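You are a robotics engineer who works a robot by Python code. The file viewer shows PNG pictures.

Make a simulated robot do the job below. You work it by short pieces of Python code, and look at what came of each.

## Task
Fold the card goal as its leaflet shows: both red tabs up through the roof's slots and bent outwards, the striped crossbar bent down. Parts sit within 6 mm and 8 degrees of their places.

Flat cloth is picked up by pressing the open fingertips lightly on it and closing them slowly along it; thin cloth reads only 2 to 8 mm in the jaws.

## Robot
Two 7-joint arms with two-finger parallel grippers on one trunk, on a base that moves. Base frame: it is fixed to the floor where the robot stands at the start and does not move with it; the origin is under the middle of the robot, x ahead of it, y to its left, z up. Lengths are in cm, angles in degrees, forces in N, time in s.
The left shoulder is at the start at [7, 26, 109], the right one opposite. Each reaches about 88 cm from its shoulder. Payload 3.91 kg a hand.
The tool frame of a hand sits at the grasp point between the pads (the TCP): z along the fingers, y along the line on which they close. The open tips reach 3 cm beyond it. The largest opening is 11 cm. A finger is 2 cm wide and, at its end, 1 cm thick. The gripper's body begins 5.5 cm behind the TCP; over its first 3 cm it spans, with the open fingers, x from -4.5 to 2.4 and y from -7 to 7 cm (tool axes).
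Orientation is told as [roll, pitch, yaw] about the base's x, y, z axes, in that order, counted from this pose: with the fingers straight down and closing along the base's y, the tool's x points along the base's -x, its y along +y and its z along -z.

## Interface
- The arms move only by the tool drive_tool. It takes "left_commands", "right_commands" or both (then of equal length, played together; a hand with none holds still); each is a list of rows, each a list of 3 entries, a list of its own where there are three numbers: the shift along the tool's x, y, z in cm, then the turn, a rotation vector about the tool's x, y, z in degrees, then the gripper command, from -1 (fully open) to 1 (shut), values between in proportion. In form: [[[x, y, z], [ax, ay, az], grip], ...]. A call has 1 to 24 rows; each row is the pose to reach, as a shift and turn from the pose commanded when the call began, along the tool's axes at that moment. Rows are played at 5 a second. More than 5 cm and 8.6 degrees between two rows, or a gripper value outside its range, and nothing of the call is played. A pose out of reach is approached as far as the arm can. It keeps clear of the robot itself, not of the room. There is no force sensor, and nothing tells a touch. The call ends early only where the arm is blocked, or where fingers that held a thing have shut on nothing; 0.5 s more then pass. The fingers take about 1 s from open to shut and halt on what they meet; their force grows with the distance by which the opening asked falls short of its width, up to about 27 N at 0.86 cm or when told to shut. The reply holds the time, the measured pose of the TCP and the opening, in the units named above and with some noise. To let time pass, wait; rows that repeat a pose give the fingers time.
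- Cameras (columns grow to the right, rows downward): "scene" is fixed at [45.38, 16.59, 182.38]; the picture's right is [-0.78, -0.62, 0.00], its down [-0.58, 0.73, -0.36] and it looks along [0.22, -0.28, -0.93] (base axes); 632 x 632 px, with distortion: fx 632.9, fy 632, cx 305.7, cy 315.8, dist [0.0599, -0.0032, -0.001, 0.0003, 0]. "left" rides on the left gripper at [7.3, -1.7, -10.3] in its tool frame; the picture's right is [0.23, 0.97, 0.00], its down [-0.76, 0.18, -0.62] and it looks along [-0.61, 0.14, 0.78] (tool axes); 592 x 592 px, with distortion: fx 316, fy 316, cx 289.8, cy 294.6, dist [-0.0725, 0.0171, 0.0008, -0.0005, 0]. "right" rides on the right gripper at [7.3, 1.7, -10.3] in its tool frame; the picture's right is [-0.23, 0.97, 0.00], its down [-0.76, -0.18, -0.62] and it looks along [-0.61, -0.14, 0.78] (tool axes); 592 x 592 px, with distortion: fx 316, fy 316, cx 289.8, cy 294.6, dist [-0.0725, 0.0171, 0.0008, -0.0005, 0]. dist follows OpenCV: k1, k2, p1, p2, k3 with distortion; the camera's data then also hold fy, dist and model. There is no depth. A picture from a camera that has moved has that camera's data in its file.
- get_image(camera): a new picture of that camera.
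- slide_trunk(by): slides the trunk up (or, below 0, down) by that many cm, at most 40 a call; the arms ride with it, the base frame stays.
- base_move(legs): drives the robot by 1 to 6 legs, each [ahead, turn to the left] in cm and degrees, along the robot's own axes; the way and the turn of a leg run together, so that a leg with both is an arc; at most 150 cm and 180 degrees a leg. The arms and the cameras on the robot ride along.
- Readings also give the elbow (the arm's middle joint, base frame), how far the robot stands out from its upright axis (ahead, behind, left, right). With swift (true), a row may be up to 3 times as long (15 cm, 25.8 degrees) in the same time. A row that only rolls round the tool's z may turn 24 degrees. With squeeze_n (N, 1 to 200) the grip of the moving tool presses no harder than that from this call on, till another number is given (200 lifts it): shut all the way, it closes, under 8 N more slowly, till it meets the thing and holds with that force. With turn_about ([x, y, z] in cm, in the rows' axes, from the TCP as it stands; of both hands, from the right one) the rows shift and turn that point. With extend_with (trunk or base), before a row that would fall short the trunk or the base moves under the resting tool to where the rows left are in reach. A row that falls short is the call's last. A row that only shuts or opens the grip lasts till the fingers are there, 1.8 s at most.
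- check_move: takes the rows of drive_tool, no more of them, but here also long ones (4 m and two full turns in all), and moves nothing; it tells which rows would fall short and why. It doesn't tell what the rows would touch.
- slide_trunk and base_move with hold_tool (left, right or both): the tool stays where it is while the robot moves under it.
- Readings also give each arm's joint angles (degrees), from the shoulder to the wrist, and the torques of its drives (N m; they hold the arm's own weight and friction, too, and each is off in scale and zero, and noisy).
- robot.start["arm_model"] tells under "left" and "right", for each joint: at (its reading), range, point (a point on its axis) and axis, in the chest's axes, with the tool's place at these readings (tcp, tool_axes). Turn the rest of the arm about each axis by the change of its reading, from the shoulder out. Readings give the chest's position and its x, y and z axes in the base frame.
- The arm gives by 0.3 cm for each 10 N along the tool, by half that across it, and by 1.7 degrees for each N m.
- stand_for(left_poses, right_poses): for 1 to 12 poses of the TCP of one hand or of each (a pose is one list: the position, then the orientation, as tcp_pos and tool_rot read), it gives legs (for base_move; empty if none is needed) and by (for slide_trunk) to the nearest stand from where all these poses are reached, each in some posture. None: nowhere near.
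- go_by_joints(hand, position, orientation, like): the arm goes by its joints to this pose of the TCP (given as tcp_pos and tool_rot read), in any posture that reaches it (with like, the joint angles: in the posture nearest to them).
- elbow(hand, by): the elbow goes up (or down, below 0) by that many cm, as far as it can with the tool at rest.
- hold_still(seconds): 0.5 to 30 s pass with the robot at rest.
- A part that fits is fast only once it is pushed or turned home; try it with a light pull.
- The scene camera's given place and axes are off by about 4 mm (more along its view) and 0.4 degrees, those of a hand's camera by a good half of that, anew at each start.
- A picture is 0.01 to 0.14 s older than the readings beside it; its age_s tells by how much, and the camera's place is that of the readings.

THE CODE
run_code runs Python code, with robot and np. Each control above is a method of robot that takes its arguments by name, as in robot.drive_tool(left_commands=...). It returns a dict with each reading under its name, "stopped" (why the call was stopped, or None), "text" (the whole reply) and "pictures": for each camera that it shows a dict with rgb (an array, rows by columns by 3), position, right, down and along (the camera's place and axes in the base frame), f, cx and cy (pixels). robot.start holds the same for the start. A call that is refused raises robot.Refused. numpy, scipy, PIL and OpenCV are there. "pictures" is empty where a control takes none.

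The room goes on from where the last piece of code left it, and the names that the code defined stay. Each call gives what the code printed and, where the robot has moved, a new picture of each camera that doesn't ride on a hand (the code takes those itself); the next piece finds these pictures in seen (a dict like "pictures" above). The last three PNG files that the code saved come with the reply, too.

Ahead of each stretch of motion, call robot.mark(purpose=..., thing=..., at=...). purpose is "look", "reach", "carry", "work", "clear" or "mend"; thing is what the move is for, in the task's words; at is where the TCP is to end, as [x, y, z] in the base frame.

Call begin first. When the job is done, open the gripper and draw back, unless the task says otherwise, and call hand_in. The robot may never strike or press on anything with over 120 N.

Request:
begin()

```text
The code runs in /workdir/runs/start0.
time: 0.0
left_tcp_pos: [55.29, 25.6, 108.85]
left_tool_rot: [0.0, -0.1, 0.0]
left_width: 11.03
left_joint angles: [135.1, 21.9, -122.9, 83.1, -83.6, 42.2, 141.2]
left_joint torques: [15.44, -3.11, 5.79, -4.08, 0.08, 0.25, -0.34]
left_elbow: [34.1, 37.66, 133.32]
right_tcp_pos: [37.68, -8.9, 114.2]
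right_tool_rot: [0.1, -0.2, -0.1]
right_width: 10.98
right_joint angles: [139.9, 15.6, -90.2, 110.7, -83.6, 49.5, -172.0]
right_joint torques: [14.62, 3.05, 4.54, -5.17, 0.27, 0.08, 0.15]
right_elbow: [30.89, -33.14, 137.58]
trunk travel left (down, up): [-60.0, 34.0]
robot x, y, heading: [0.07, 0.07, -0.1]
stands out: [60.7, 28.4, 46.0, 38.6]
chest position: [0.12, -0.04, 109.11]
chest axes: [[1.0, 0.0, -0.0002], [0.0, 1.0, -0.0001], [0.0002, 0.0001, 1.0]]
at 0 s; pictures: scene
```

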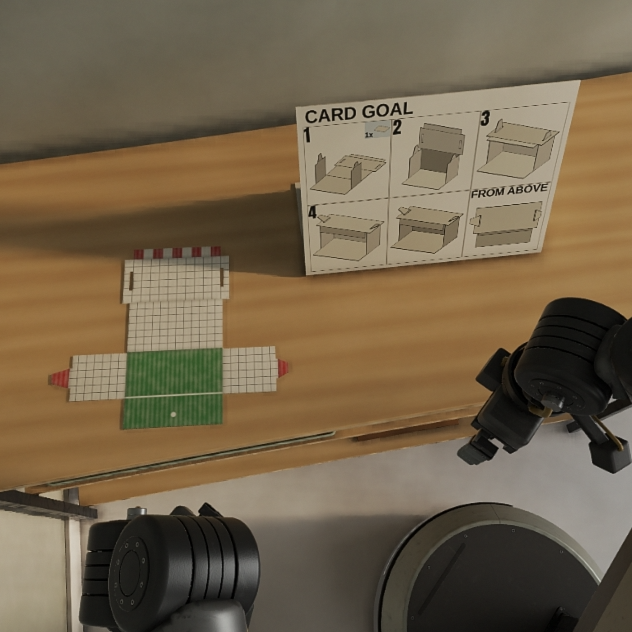

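```python
from PIL import Image
import cv2
print(robot.start.keys())
print(robot.start['text'])
print(robot.start['arm_model'])
P={}
for c in ['scene','left','right']:
    r=robot.get_image(camera=c); P[c]=r['pictures'][c]
    print(c,{k:v for k,v in P[c].items() if k!='rgb'})
im=Image.fromarray(P['scene']['rgb'])
im.crop((285,70,595,290)).resize((1550,1100),Image.LANCZOS).save('leaf.png')
im.crop((35,225,305,445)).resize((1350,1100),Image.LANCZOS).save('card.png')
Image.fromarray(np.hstack([P['left']['rgb'],P['right']['rgb']])).save('hands.png')
```

```text
dict_keys(['stopped', 'text', 'time', 'left_tcp_pos', 'left_tool_rot', 'left_width', 'left_joint angles', 'left_joint torques', 'left_elbow', 'right_tcp_pos', 'right_tool_rot', 'right_width', 'right_joint angles', 'right_joint torques', 'right_elbow', 'trunk travel left (down, up)', 'robot x, y, heading', 'stands out', 'chest position', 'chest axes', 'pictures', 'arm_model'])
time: 0.0
left_tcp_pos: [55.29, 25.6, 108.85]
left_tool_rot: [0.0, -0.1, 0.0]
left_width: 11.03
left_joint angles: [135.1, 21.9, -122.9, 83.1, -83.6, 42.2, 141.2]
left_joint torques: [15.44, -3.11, 5.79, -4.08, 0.08, 0.25, -0.34]
left_elbow: [34.1, 37.66, 133.32]
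right_tcp_pos: [37.68, -8.9, 114.2]
right_tool_rot: [0.1, -0.2, -0.1]
right_width: 10.98
right_joint angles: [139.9, 15.6, -90.2, 110.7, -83.6, 49.5, -172.0]
right_joint torques: [14.62, 3.05, 4.54, -5.17, 0.27, 0.08, 0.15]
right_elbow: [30.89, -33.14, 137.58]
trunk travel left (down, up): [-60.0, 34.0]
robot x, y, heading: [0.07, 0.07, -0.1]
stands out: [60.7, 28.4, 46.0, 38.6]
chest position: [0.12, -0.04, 109.11]
chest axes: [[1.0, 0.0, -0.0002], [0.0, 1.0, -0.0001], [0.0002, 0.0001, 1.0]]
{'left': {'at': [135.05, 21.87, -122.9, 83.07, -83.65, 42.19, 141.25], 'range': [[-66.0, 170.0], [-23.0, 147.0], [-147.0, 147.0], [2.0, 144.0], [-84.0, 84.0], [-115.0, 115.0], [-172.0, 172.0]], 'point': [[6.98, 18.77, 0.01], [6.98, 26.01, 0.01], [14.42, 30.24, 7.47], [33.66, 37.69, 24.37], [51.24, 22.22, 24.55], [55.3, 25.48, 18.81], [55.3, 25.48, 13.31]], 'axis': [[0.0, -1.0, -0.0001], [-0.7079, 0.0, 0.7063], [-0.6555, -0.3725, -0.6569], [0.4514, 0.5041, -0.7363], [-0.5777, -0.4638, -0.6717], [-0.626, 0.7798, -0.0002], [-0.0002, 0.0001, 1.0]], 'slides': [False, False, False, False, False, False, False], 'tcp': [55.3, 25.48, -0.19], 'tool_axes': [[-1.0, 0.0, -0.0002], [0.0, 1.0, -0.0001], [0.0002, -0.0001, -1.0]]}, 'right': {'at': [139.87, 15.61, -90.19, 110.73, -83.65, 49.46, -172.02], 'range': [[-66.0, 170.0], [-23.0, 147.0], [-147.0, 147.0], [2.0, 144.0], [-84.0, 84.0], [-115.0, 115.0], [-172.0, 172.0]], 'point': [[6.98, -18.78, 0.01], [6.98, -26.02, 0.01], [14.03, -29.08, 8.37], [31.01, -33.21, 28.51], [31.72, -9.82, 29.24], [37.56, -8.99, 24.21], [37.57, -8.98, 18.71]], 'axis': [[0.0, -1.0, -0.0001], [0.7647, 0.0, -0.6444], [0.6206, -0.269, 0.7365], [-0.7641, 0.0032, 0.645], [0.6427, 0.0893, 0.7609], [-0.1393, 0.9902, 0.0015], [0.0013, 0.0017, -1.0]], 'slides': [False, False, False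, False, False, False, False], 'tcp': [37.59, -8.96, 5.21], 'tool_axes': [[-1.0, -0.0005, -0.0013], [-0.0005, 1.0, 0.0017], [0.0013, 0.0017, -1.0]]}}
scene {'position': array([ 45.38,  16.59, 182.38]), 'right': array([-0.7848, -0.6198,  0.    ]), 'down': array([-0.5791,  0.7332, -0.3564]), 'along': array([ 0.2209, -0.2797, -0.9344]), 'f': 632.9, 'cx': 305.7, 'cy': 315.8, 'fy': 632.0, 'dist': array([ 0.0599, -0.0032, -0.001 ,  0.0003,  0.    ]), 'model': 'radial', 'age_s': 0.087}
left {'position': array([ 48.09,  23.75, 119.18]), 'right': array([-2.273e-01,  9.738e-01, -3.000e-04]), 'down': array([0.7614, 0.1779, 0.6235]), 'along': array([ 0.6072,  0.1414, -0.7819]), 'f': 316.0, 'cx': 289.8, 'cy': 294.6, 'fy': 316.0, 'dist': array([-0.0725,  0.0171,  0.0008, -0.0005,  0.    ]), 'model': 'radial', 'age_s': 0.028}
right {'position': array([ 30.37,  -7.32, 124.48]), 'right': array([0.224 , 0.9747, 0.0032]), 'down': array([ 0.7607, -0.1768,  0.6245]), 'along': array([ 0.6092, -0.1375, -0.781 ]), 'f': 316.0, 'cx': 289.8, 'cy': 294.6, 'fy': 316.0, 'dist': array([-0.0725,  0.0171,  0.0008, -0.0005,  0.    ]), 'model': 'radial', 'age_s': 0.037}
at 0 s; pictures: leaf.png, card.png, hands.png
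```

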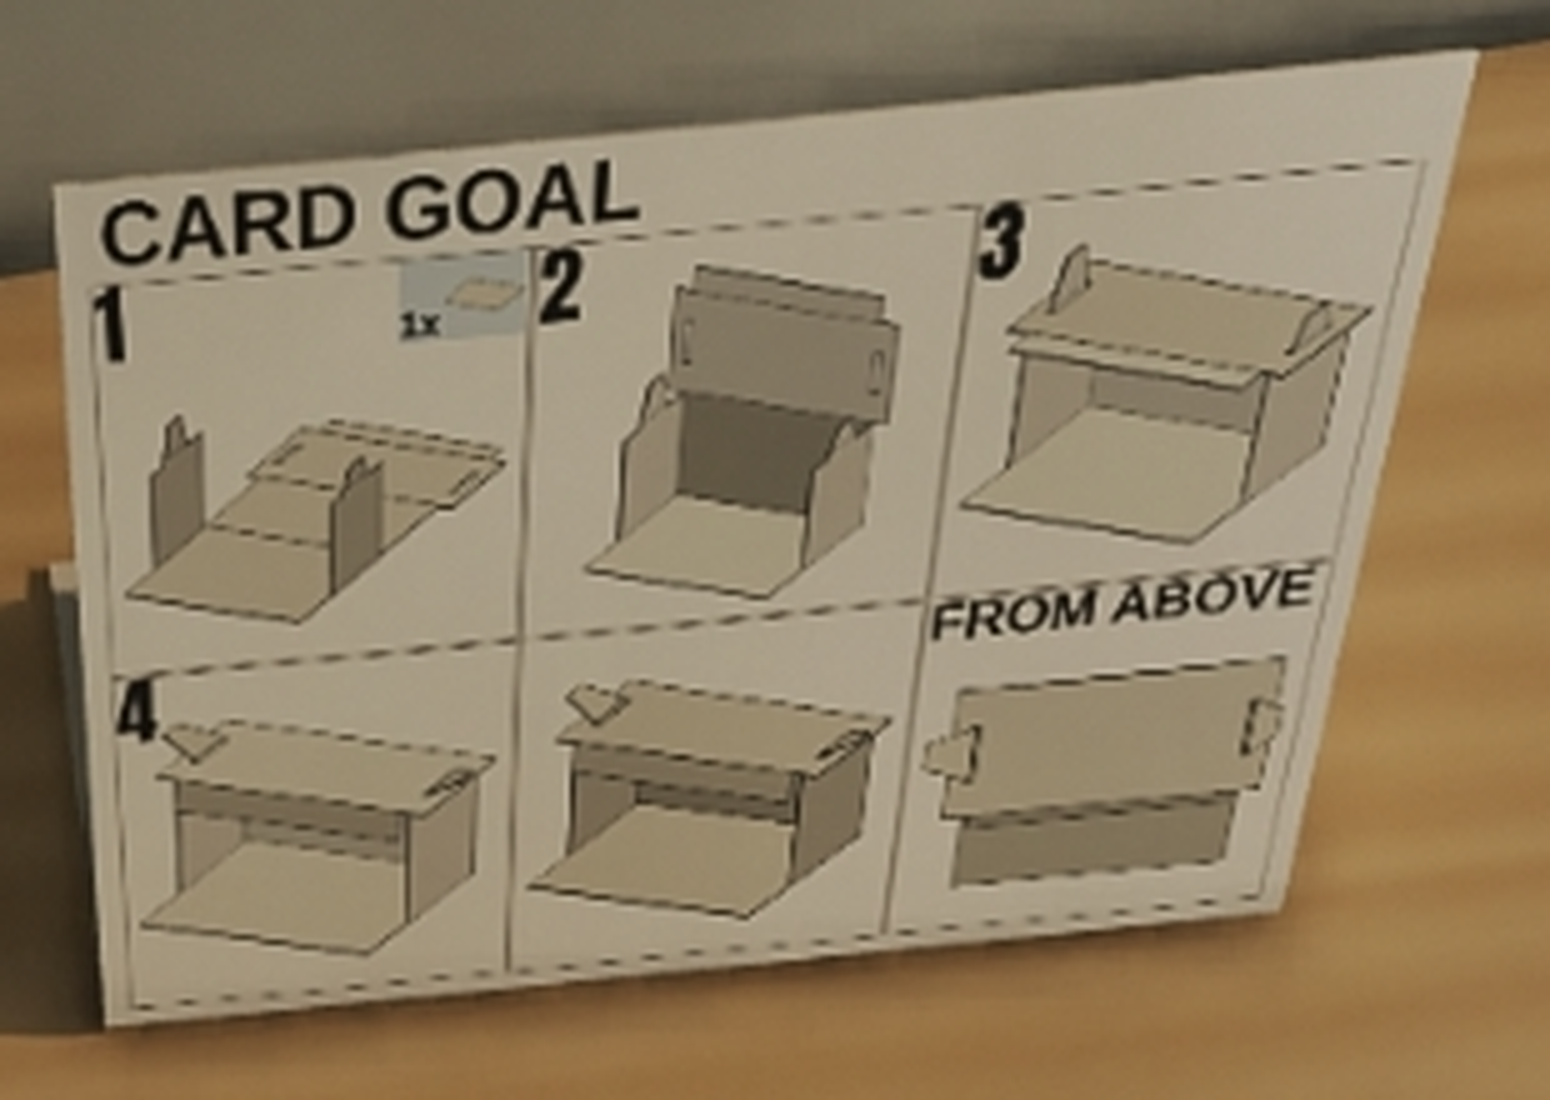

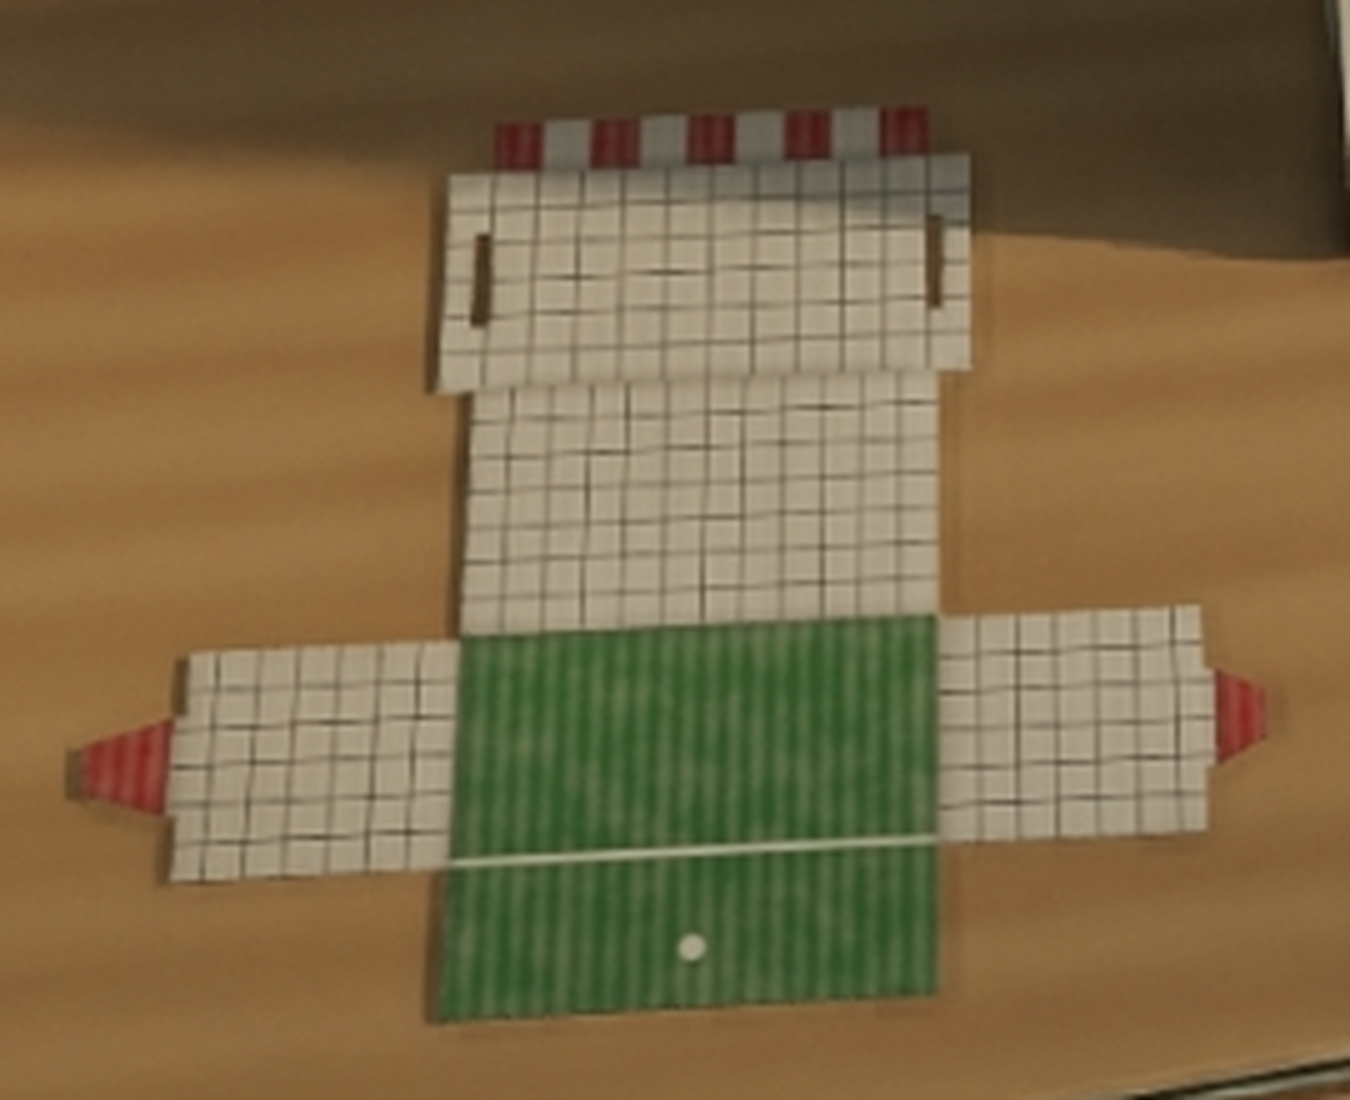

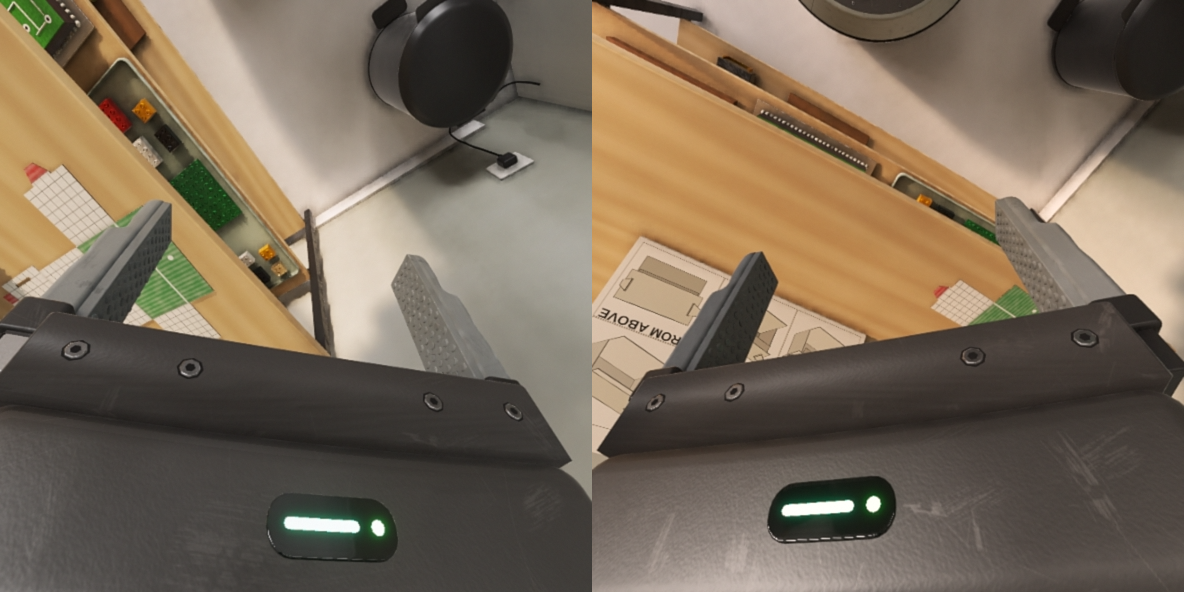

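```python
from scipy.spatial.transform import Rotation as Rot
from scipy.optimize import least_squares
np.set_printoptions(precision=2,suppress=True)
def Kd(p): return np.array([[p['f'],0,p['cx']],[0,p.get('fy',p['f']),p['cy']],[0,0,1.]]),np.array(p['dist'],float)
def camR(p):
    M=np.array([p['right'],p['down'],p['along']],float); u,s,vt=np.linalg.svd(M); return u@vt
def ray(p,uv):
    K,d=Kd(p); n=cv2.undistortPointsIter(np.array([[uv]],float),K,d,None,None,(cv2.TERM_CRITERIA_COUNT|cv2.TERM_CRITERIA_EPS,50,1e-9))[0,0] if hasattr(cv2,'undistortPointsIter') else cv2.undistortPoints(np.array([[uv]],float),K,d)[0,0]
    v=camR(p).T@np.array([n[0],n[1],1]); return np.array(p['position'],float),v/np.linalg.norm(v)
def onz(p,uv,z):
    o,v=ray(p,uv); return o+v*(z-o[2])/v[2]
def proj(p,X):
    K,d=Kd(p); X=np.atleast_2d(np.array(X,float)); Xc=(X-p['position'])@camR(p).T
    return cv2.projectPoints(Xc,np.zeros(3),np.zeros(3),K,d)[0][:,0]
def tri(*obs):
    A=np.zeros((3,3));b=np.zeros(3);rs=[]
    for p,uv in obs:
        o,v=ray(p,uv);M=np.eye(3)-np.outer(v,v);A+=M;b+=M@o;rs.append((o,M))
    X=np.linalg.solve(A,b);return X,[round(float(np.linalg.norm(M@(X-o))),2) for o,M in rs]
def crop(p,box,s,name,grid=True,pts=None):
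    a=p['rgb'] if isinstance(p,dict) else p
    x0,y0,x1,y1=box
    im=cv2.resize(np.ascontiguousarray(a[y0:y1,x0:x1]).astype(np.uint8),None,fx=s,fy=s,interpolation=cv2.INTER_CUBIC)
    if grid:
        st=10 if s>=6 else (20 if s>=3 else 50)
        for x in range((x0//st+1)*st,x1,st):
            X=int((x-x0+.5)*s);cv2.line(im,(X,0),(X,8),(0,255,255),1);cv2.putText(im,str(x),(X-12,20),0,0.4,(0,255,255),1)
        for y in range((y0//st+1)*st,y1,st):
            Y=int((y-y0+.5)*s);cv2.line(im,(0,Y),(8,Y),(0,255,255),1);cv2.putText(im,str(y),(10,Y+4),0,0.4,(0,255,255),1)
    if pts is not None:
        for u,v in pts: cv2.circle(im,(int((u-x0+.5)*s),int((v-y0+.5)*s)),2,(0,0,255),-1)
    if name: Image.fromarray(im).save(name)
    return im
def avg(c,n=6):
    ps=[robot.get_image(camera=c)['pictures'][c] for i in range(n)]
    p=dict(ps[-1]);p['rgb']=np.mean([q['rgb'] for q in ps],0).round().astype(np.uint8)
    for k in ['position','right','down','along']: p[k]=np.mean([q[k] for q in ps],0)
    return p
P={c:avg(c,4) for c in ['scene','left','right']}
P0=P
crop(P['left'],(0,140,240,360),5,'a.png');crop(P['right'],(320,260,460,340),8,'b.png');crop(P['scene'],(35,225,305,445),5,'c.png')
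```

```text
at 0 s; pictures: a.png, b.png, c.png
```

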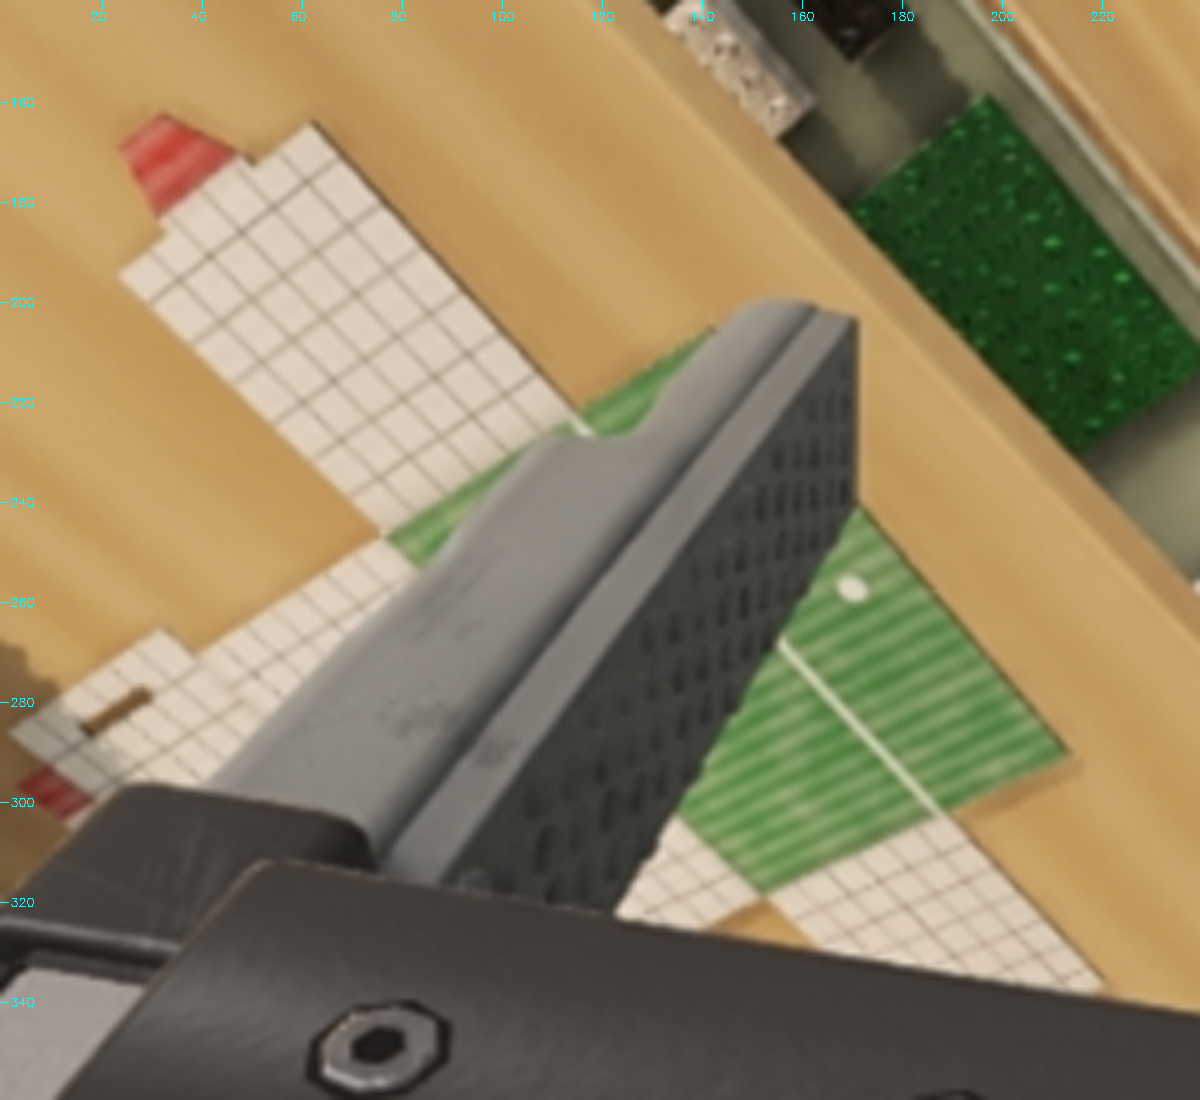

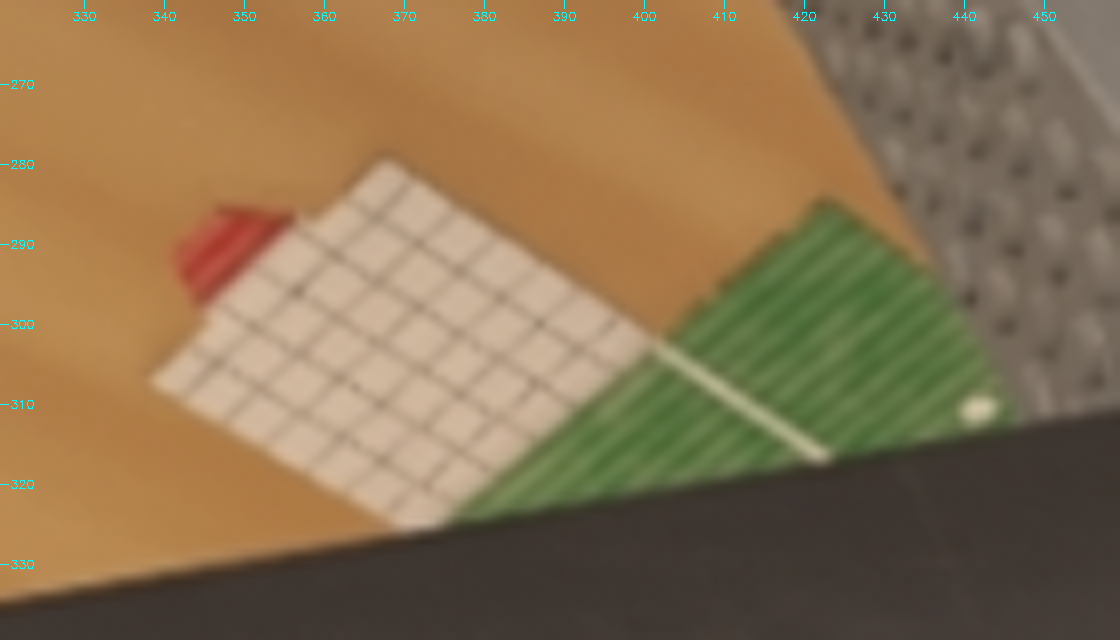

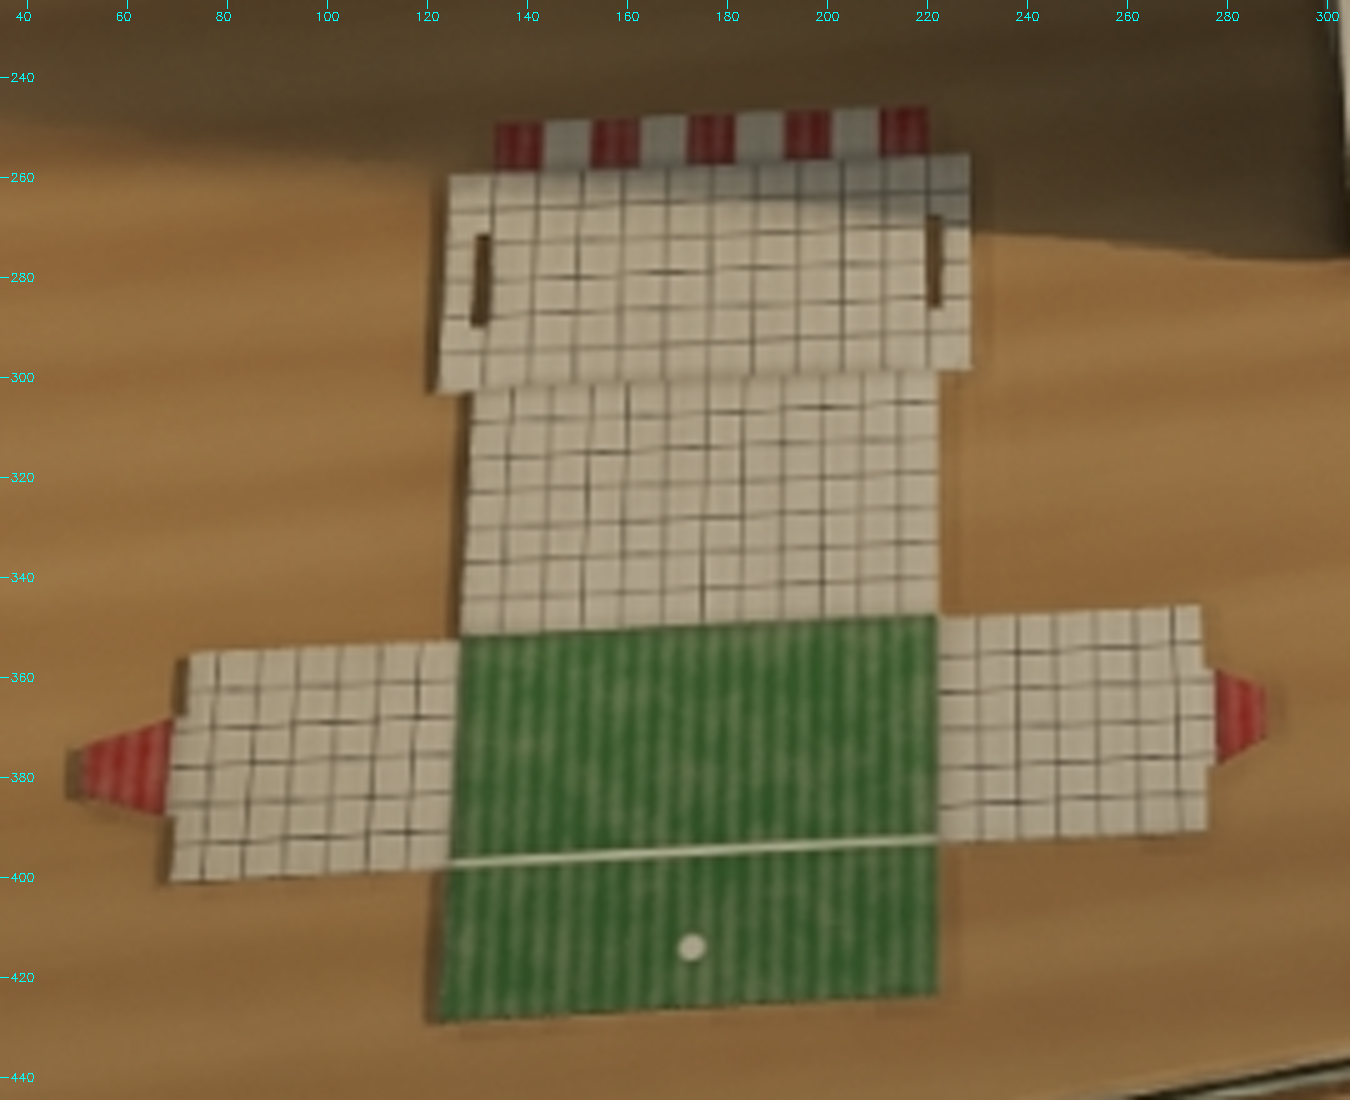

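```python
def S(x,y): return (P['scene'],(35+x/5-.5,225+y/5-.5))
def L(x,y): return (P['left'],(x/5-.5,140+y/5-.5))
def R_(x,y): return (P['right'],(320+x/8-.5,260+y/8-.5))
T={'dot':[S(692,947),L(852,587),R_(978,409)],
'Rwall front tip':[S(1208,830),L(314,122),R_(386,156)],
'Rwall back tip':[S(1200,604),L(119,274),R_(149,381)],
'floor FR':[S(938,993),L(712,326),R_(826,198)],
'floor FL':[S(440,1022),L(1070,753)],
'floor BR':[S(937,615),L(385,538)],
'floor BL':[S(461,636),L(764,894)],
'line R':[S(938,838),L(575,418),R_(660,347)],
'line L':[S(450,863),L(940,814)],
'tabR tipF':[S(1268,738),L(163,114),R_(222,206)],
'tabR tipB':[S(1266,686),L(120,149),R_(172,253)],
'roof R near':[S(972,369),L(160,629)],
'roof R far':[S(970,153),L(10,733)],
'bar R far':[S(928,106),L(18,785)],
}
for k,v in T.items(): print(k,*tri(*v))
```

```text
dot [75.83 12.45 79.81] [0.38, 0.36, 0.11]
Rwall front tip [65.   -0.99 79.84] [0.43, 0.31, 0.14]
Rwall back tip [70.14 -6.91 80.01] [0.46, 0.33, 0.15]
floor FR [68.52  8.64 79.65] [0.4, 0.34, 0.09]
floor FL [80.53 19.25 79.97] [0.34, 0.34]
floor BR [76.7  -0.81 80.69] [0.33, 0.33]
floor BL [89.04  9.45 80.08] [0.36, 0.36]
line R [71.87  4.82 79.95] [0.34, 0.29, 0.09]
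line L [83.84 15.32 80.2 ] [0.33, 0.33]
tabR tipF [65.42 -4.65 80.03] [0.41, 0.28, 0.17]
tabR tipB [66.56 -5.97 80.02] [0.4, 0.29, 0.17]
roof R near [81.59 -8.36 80.73] [0.37, 0.37]
roof R far [ 87.16 -14.66  80.6 ] [0.35, 0.35]
bar R far [ 89.57 -15.19  80.53] [0.38, 0.38]
at 0 s; pictures: none, as the robot has not moved
```

```python
Z0=80.0
pts=dict(FL=(440,1022),FR=(938,993),BL=(461,636),BR=(937,615),lineL=(449,868),lineR=(938,843),LWf=(170,882),LWb=(191,653),RWf=(1208,830),RWb=(1200,604),
 LTf=(165,815),LTb=(173,718),LTtf=(80,790),LTtb=(84,748),RTf=(1218,765),RTb=(1215,669),RTtf=(1268,738),RTtb=(1266,686),
 roofLn=(440,392),roofRn=(972,369),roofLf=(450,176),roofRf=(970,153),backL=(472,391),backR=(938,371),barLf=(496,123),barRf=(928,106),barLn=(494,173),barRn=(929,155),
 sL1=(471,326),sL2=(487,326),sL3=(491,234),sL4=(476,234),sR1=(927,307),sR2=(942,307),sR3=(942,215),sR4=(927,215))
W={k:onz(*S(*v),Z0) for k,v in pts.items()}
O=(W['BL']+W['BR'])/2
e=(W['LWf']-W['RWf']+W['LWb']-W['RWb']);e/=np.linalg.norm(e)
ea=np.array([e[1],-e[0],0]);print(O,np.degrees(np.arctan2(ea[1],ea[0])))
C=np.array([ea,e,[0,0,1]])
for k in W: print(k,C@(W[k]-O))
for nm,uv in dict(edge1=(0,490),edge2=(250,444),edge3=(470,408),back1=(0,165),back2=(290,125),back3=(630,72),leafL=(306,275),leafR=(541,252)).items():
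    X=onz(P['scene'],uv,Z0);print(nm,X,C@(X-O))
print('robot',C@(np.array([0,0,80])-O))
def rect(p,z,a0,a1,b0,b1,s,name=None):
    A,B=np.meshgrid(np.arange(a1,a0,-1/s),np.arange(b1,b0,-1/s),indexing='ij')
    X=O[None]*[1,1,0]+A.reshape(-1,1)*C[0]+B.reshape(-1,1)*C[1]+[0,0,z]
    uv=proj(p,X).reshape(A.shape+(2,)).astype(np.float32)
    im=cv2.remap(p['rgb'],uv[...,0],uv[...,1],cv2.INTER_CUBIC)
    if name: Image.fromarray(im).save(name)
    return im
rect(P['scene'],80,-45,45,-80,35,10,'a.png')
Image.fromarray(P['left']['rgb']).resize((1184,1184),Image.LANCZOS).save('b.png')
Image.fromarray(P['scene']['rgb']).resize((1264,1264),Image.LANCZOS).save('c.png')
```

```text
[83.21  4.52 80.  ] -48.852788816674504
FL [-13.03   7.97   0.  ]
FR [-12.94  -8.01   0.  ]
BL [0.03 8.   0.  ]
BR [-0.03 -8.    0.  ]
lineL [-7.97  7.96  0.  ]
lineR [-7.96 -8.02  0.  ]
LWf [-7.95 16.95  0.  ]
LWb [-0.11 16.92  0.  ]
RWf [ -7.97 -16.93   0.  ]
RWb [ -0.08 -16.92   0.  ]
LTf [-5.68 17.3   0.  ]
LTb [-2.36 17.33  0.  ]
LTtf [-4.68 20.13  0.  ]
LTtb [-3.24 20.14  0.  ]
RTf [ -5.77 -17.34   0.  ]
RTb [ -2.42 -17.35   0.  ]
RTtf [ -4.92 -19.04   0.  ]
RTtb [ -3.1  -19.05   0.  ]
roofLn [8.99 9.17 0.  ]
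roofRn [ 8.96 -9.24  0.  ]
roofLf [17.32  9.24  0.  ]
roofRf [17.37 -9.23  0.  ]
backL [8.98 8.07 0.  ]
backR [ 8.95 -8.05  0.  ]
barLf [19.36  7.7   0.  ]
barRf [19.33 -7.74  0.  ]
barLn [17.37  7.69  0.  ]
barRn [17.36 -7.76  0.  ]
sL1 [11.44  8.22  0.  ]
sL2 [11.42  7.67  0.  ]
sL3 [14.97  7.69  0.  ]
sL4 [14.99  8.21  0.  ]
sR1 [11.41 -7.68  0.  ]
sR2 [11.38 -8.2   0.  ]
sR3 [14.96 -8.22  0.  ]
sR4 [14.99 -7.69  0.  ]
edge1 [88.73 37.82 80.  ] [-21.44  26.06   0.  ]
edge2 [62.94  8.77 80.  ] [-16.54 -12.47   0.  ]
edge3 [ 38.54 -18.01  80.  ] [-12.43 -48.47   0.  ]
back1 [133.16  -2.31  80.  ] [38.01 33.12  0.  ]
back2 [ 96.61 -43.34  80.  ] [ 44.86 -21.41   0.  ]
back3 [ 51.29 -94.17  80.  ] [ 53.31 -88.97   0.  ]
leafL [ 74.35 -20.18  80.  ] [ 12.77 -22.93   0.  ]
leafR [ 44.2  -49.63  80.  ] [ 15.11 -65.01   0.  ]
robot [-51.35 -65.64   0.  ]
at 0 s; pictures: a.png, b.png, c.png
```

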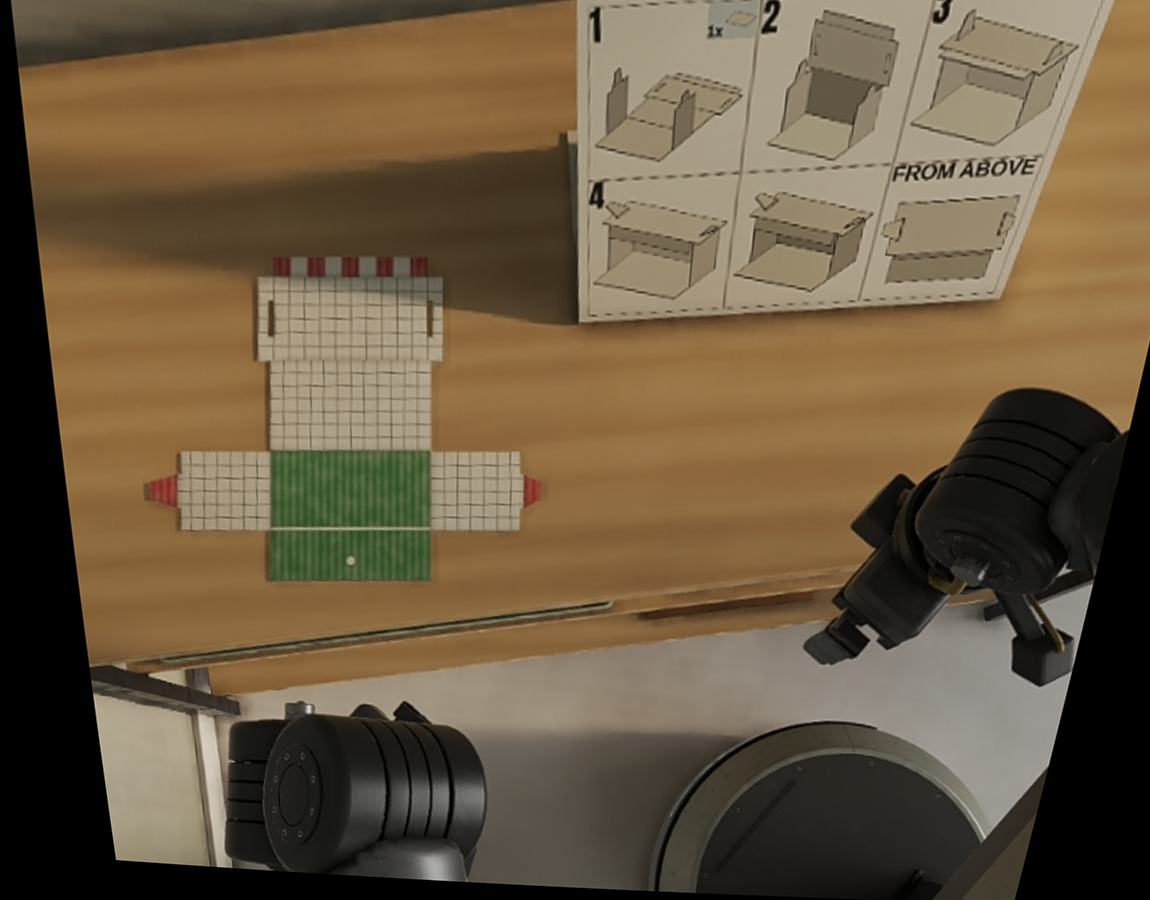

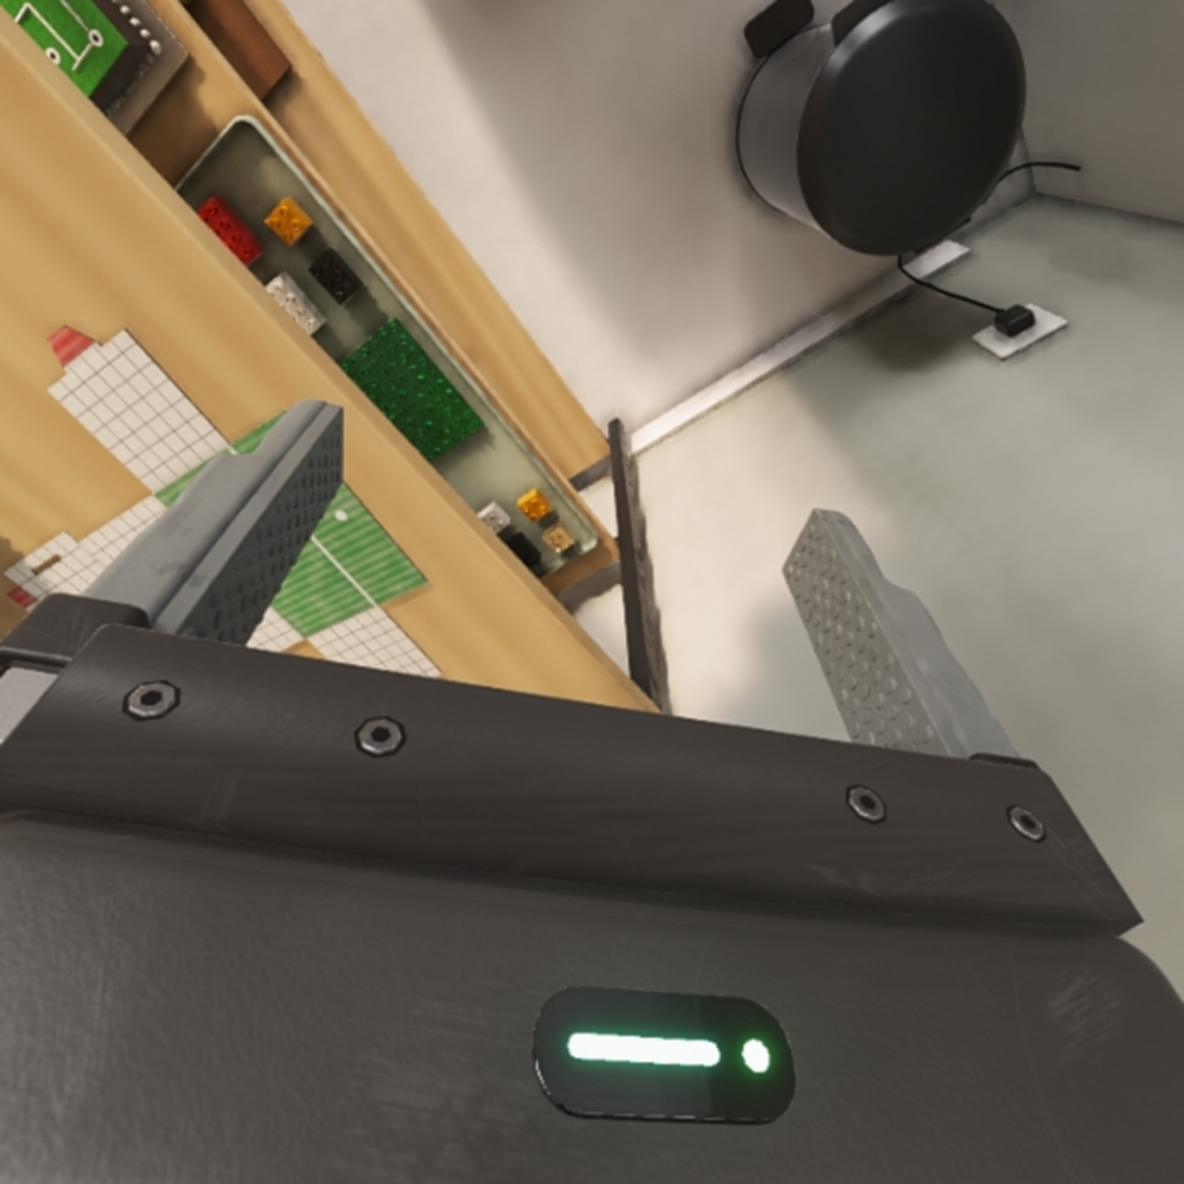

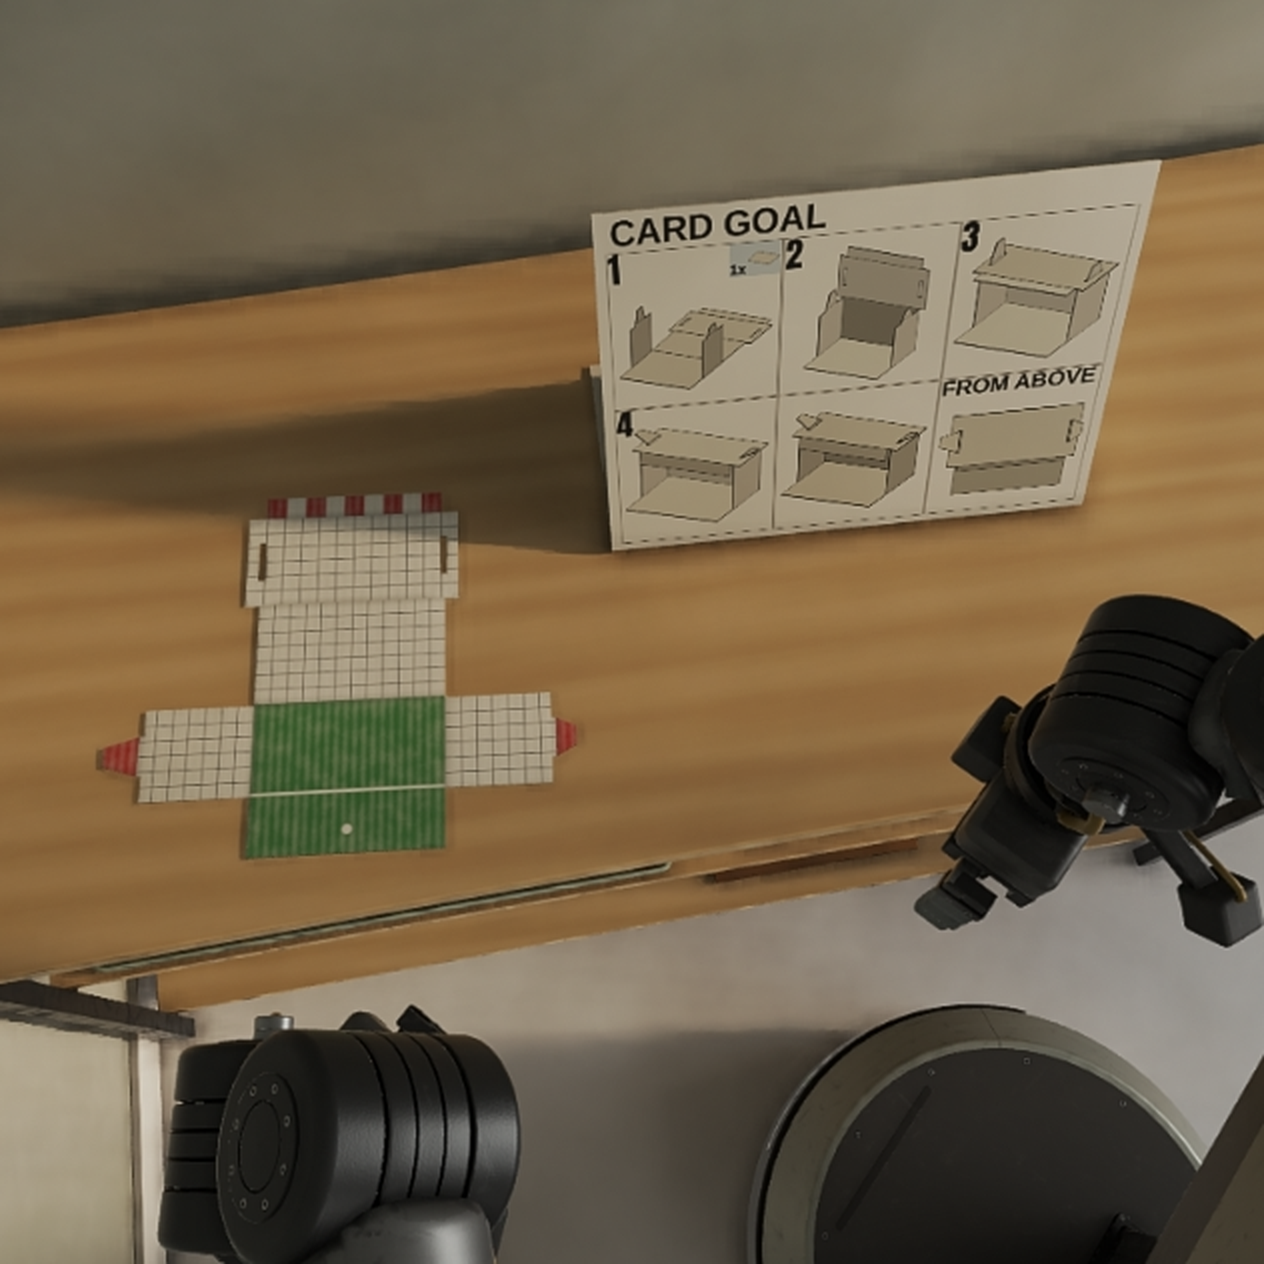

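```python
def cf(X): return C@(np.array(X,float)-O)
def wf(x): return O+C.T@np.array(x,float)
for nm,uv,z in [('skirt1',(316,217),0),('skirt2',(444,131),0),('corner',(508,70),0),('bin bottom',(370,70),0),('bin pedal',(378,20),0),('leg foot',(307,212),0),('edge',(330,355),80),('edge',(0,15),80)]:
    X=onz(P['left'],uv,z);print(nm,X,cf(X))
for nm,uv,z in [('skirt',(80,530),0),('skirt',(82,625),0),('leg',(95,513),0),('base',(378,600),25),('base',(490,503),25),('base',(595,570),25)]:
    X=onz(P['scene'],uv,z);print(nm,X,cf(X))
# leaflet
print(tri((P['scene'],(541,252)),(P['right'],(50,237))))
for z in [100,104,108]:
    print(z,cf(onz(P['scene'],(296,107),z)),cf(onz(P['scene'],(580,80),z)))
print(cf(onz(P['scene'],(294,183),80)))
Image.fromarray(P['right']['rgb']).resize((1184,1184),Image.LANCZOS).save('b.png')
crop(P['scene'],(300,190,550,270),6,'a.png',grid=False)
crop(P['left'],(140,230,240,350),10,'c.png')
import inspect
print([m for m in dir(robot) if not m.startswith('_')])
```

```text
skirt1 [99.06 46.51  0.  ] [-21.19  39.56 -80.  ]
skirt2 [56.94 81.25  0.  ] [-75.07  30.7  -80.  ]
corner [35.02 92.48  0.  ] [-97.94  21.59 -80.  ]
bin bottom [46.47 49.37  0.  ] [-57.95   1.84 -80.  ]
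bin pedal [33.99 47.12  0.  ] [-64.46  -9.04 -80.  ]
leg foot [97.81 42.4   0.  ] [-18.92  35.91 -80.  ]
edge [90.93 41.49 80.  ] [-22.76  30.14   0.  ]
edge [50.98 -4.51 80.  ] [-14.4  -30.22   0.  ]
skirt [97.88 48.44  0.  ] [-23.42  39.94 -80.  ]
skirt [80.84 64.    0.  ] [-46.35  37.35 -80.  ]
leg [97.85 42.92  0.  ] [-19.28  36.29 -80.  ]
base [27.35 13.2  25.  ] [-43.29 -36.36 -55.  ]
base [ 18.81 -20.25  25.  ] [-23.72 -64.79 -55.  ]
base [ -7.19 -22.65  25.  ] [-39.02 -85.95 -55.  ]
(array([ 44.13, -48.78,  81.51]), [0.14, 0.14])
100 [ 32.81 -22.33  20.  ] [ 35.29 -67.59  20.  ]
104 [ 29.57 -22.24  24.  ] [ 31.93 -65.31  24.  ]
108 [ 26.32 -22.16  28.  ] [ 28.56 -63.03  28.  ]
[ 31.8  -21.62   0.  ]
['Refused', 'start']
at 0 s; pictures: b.png, a.png, c.png
```

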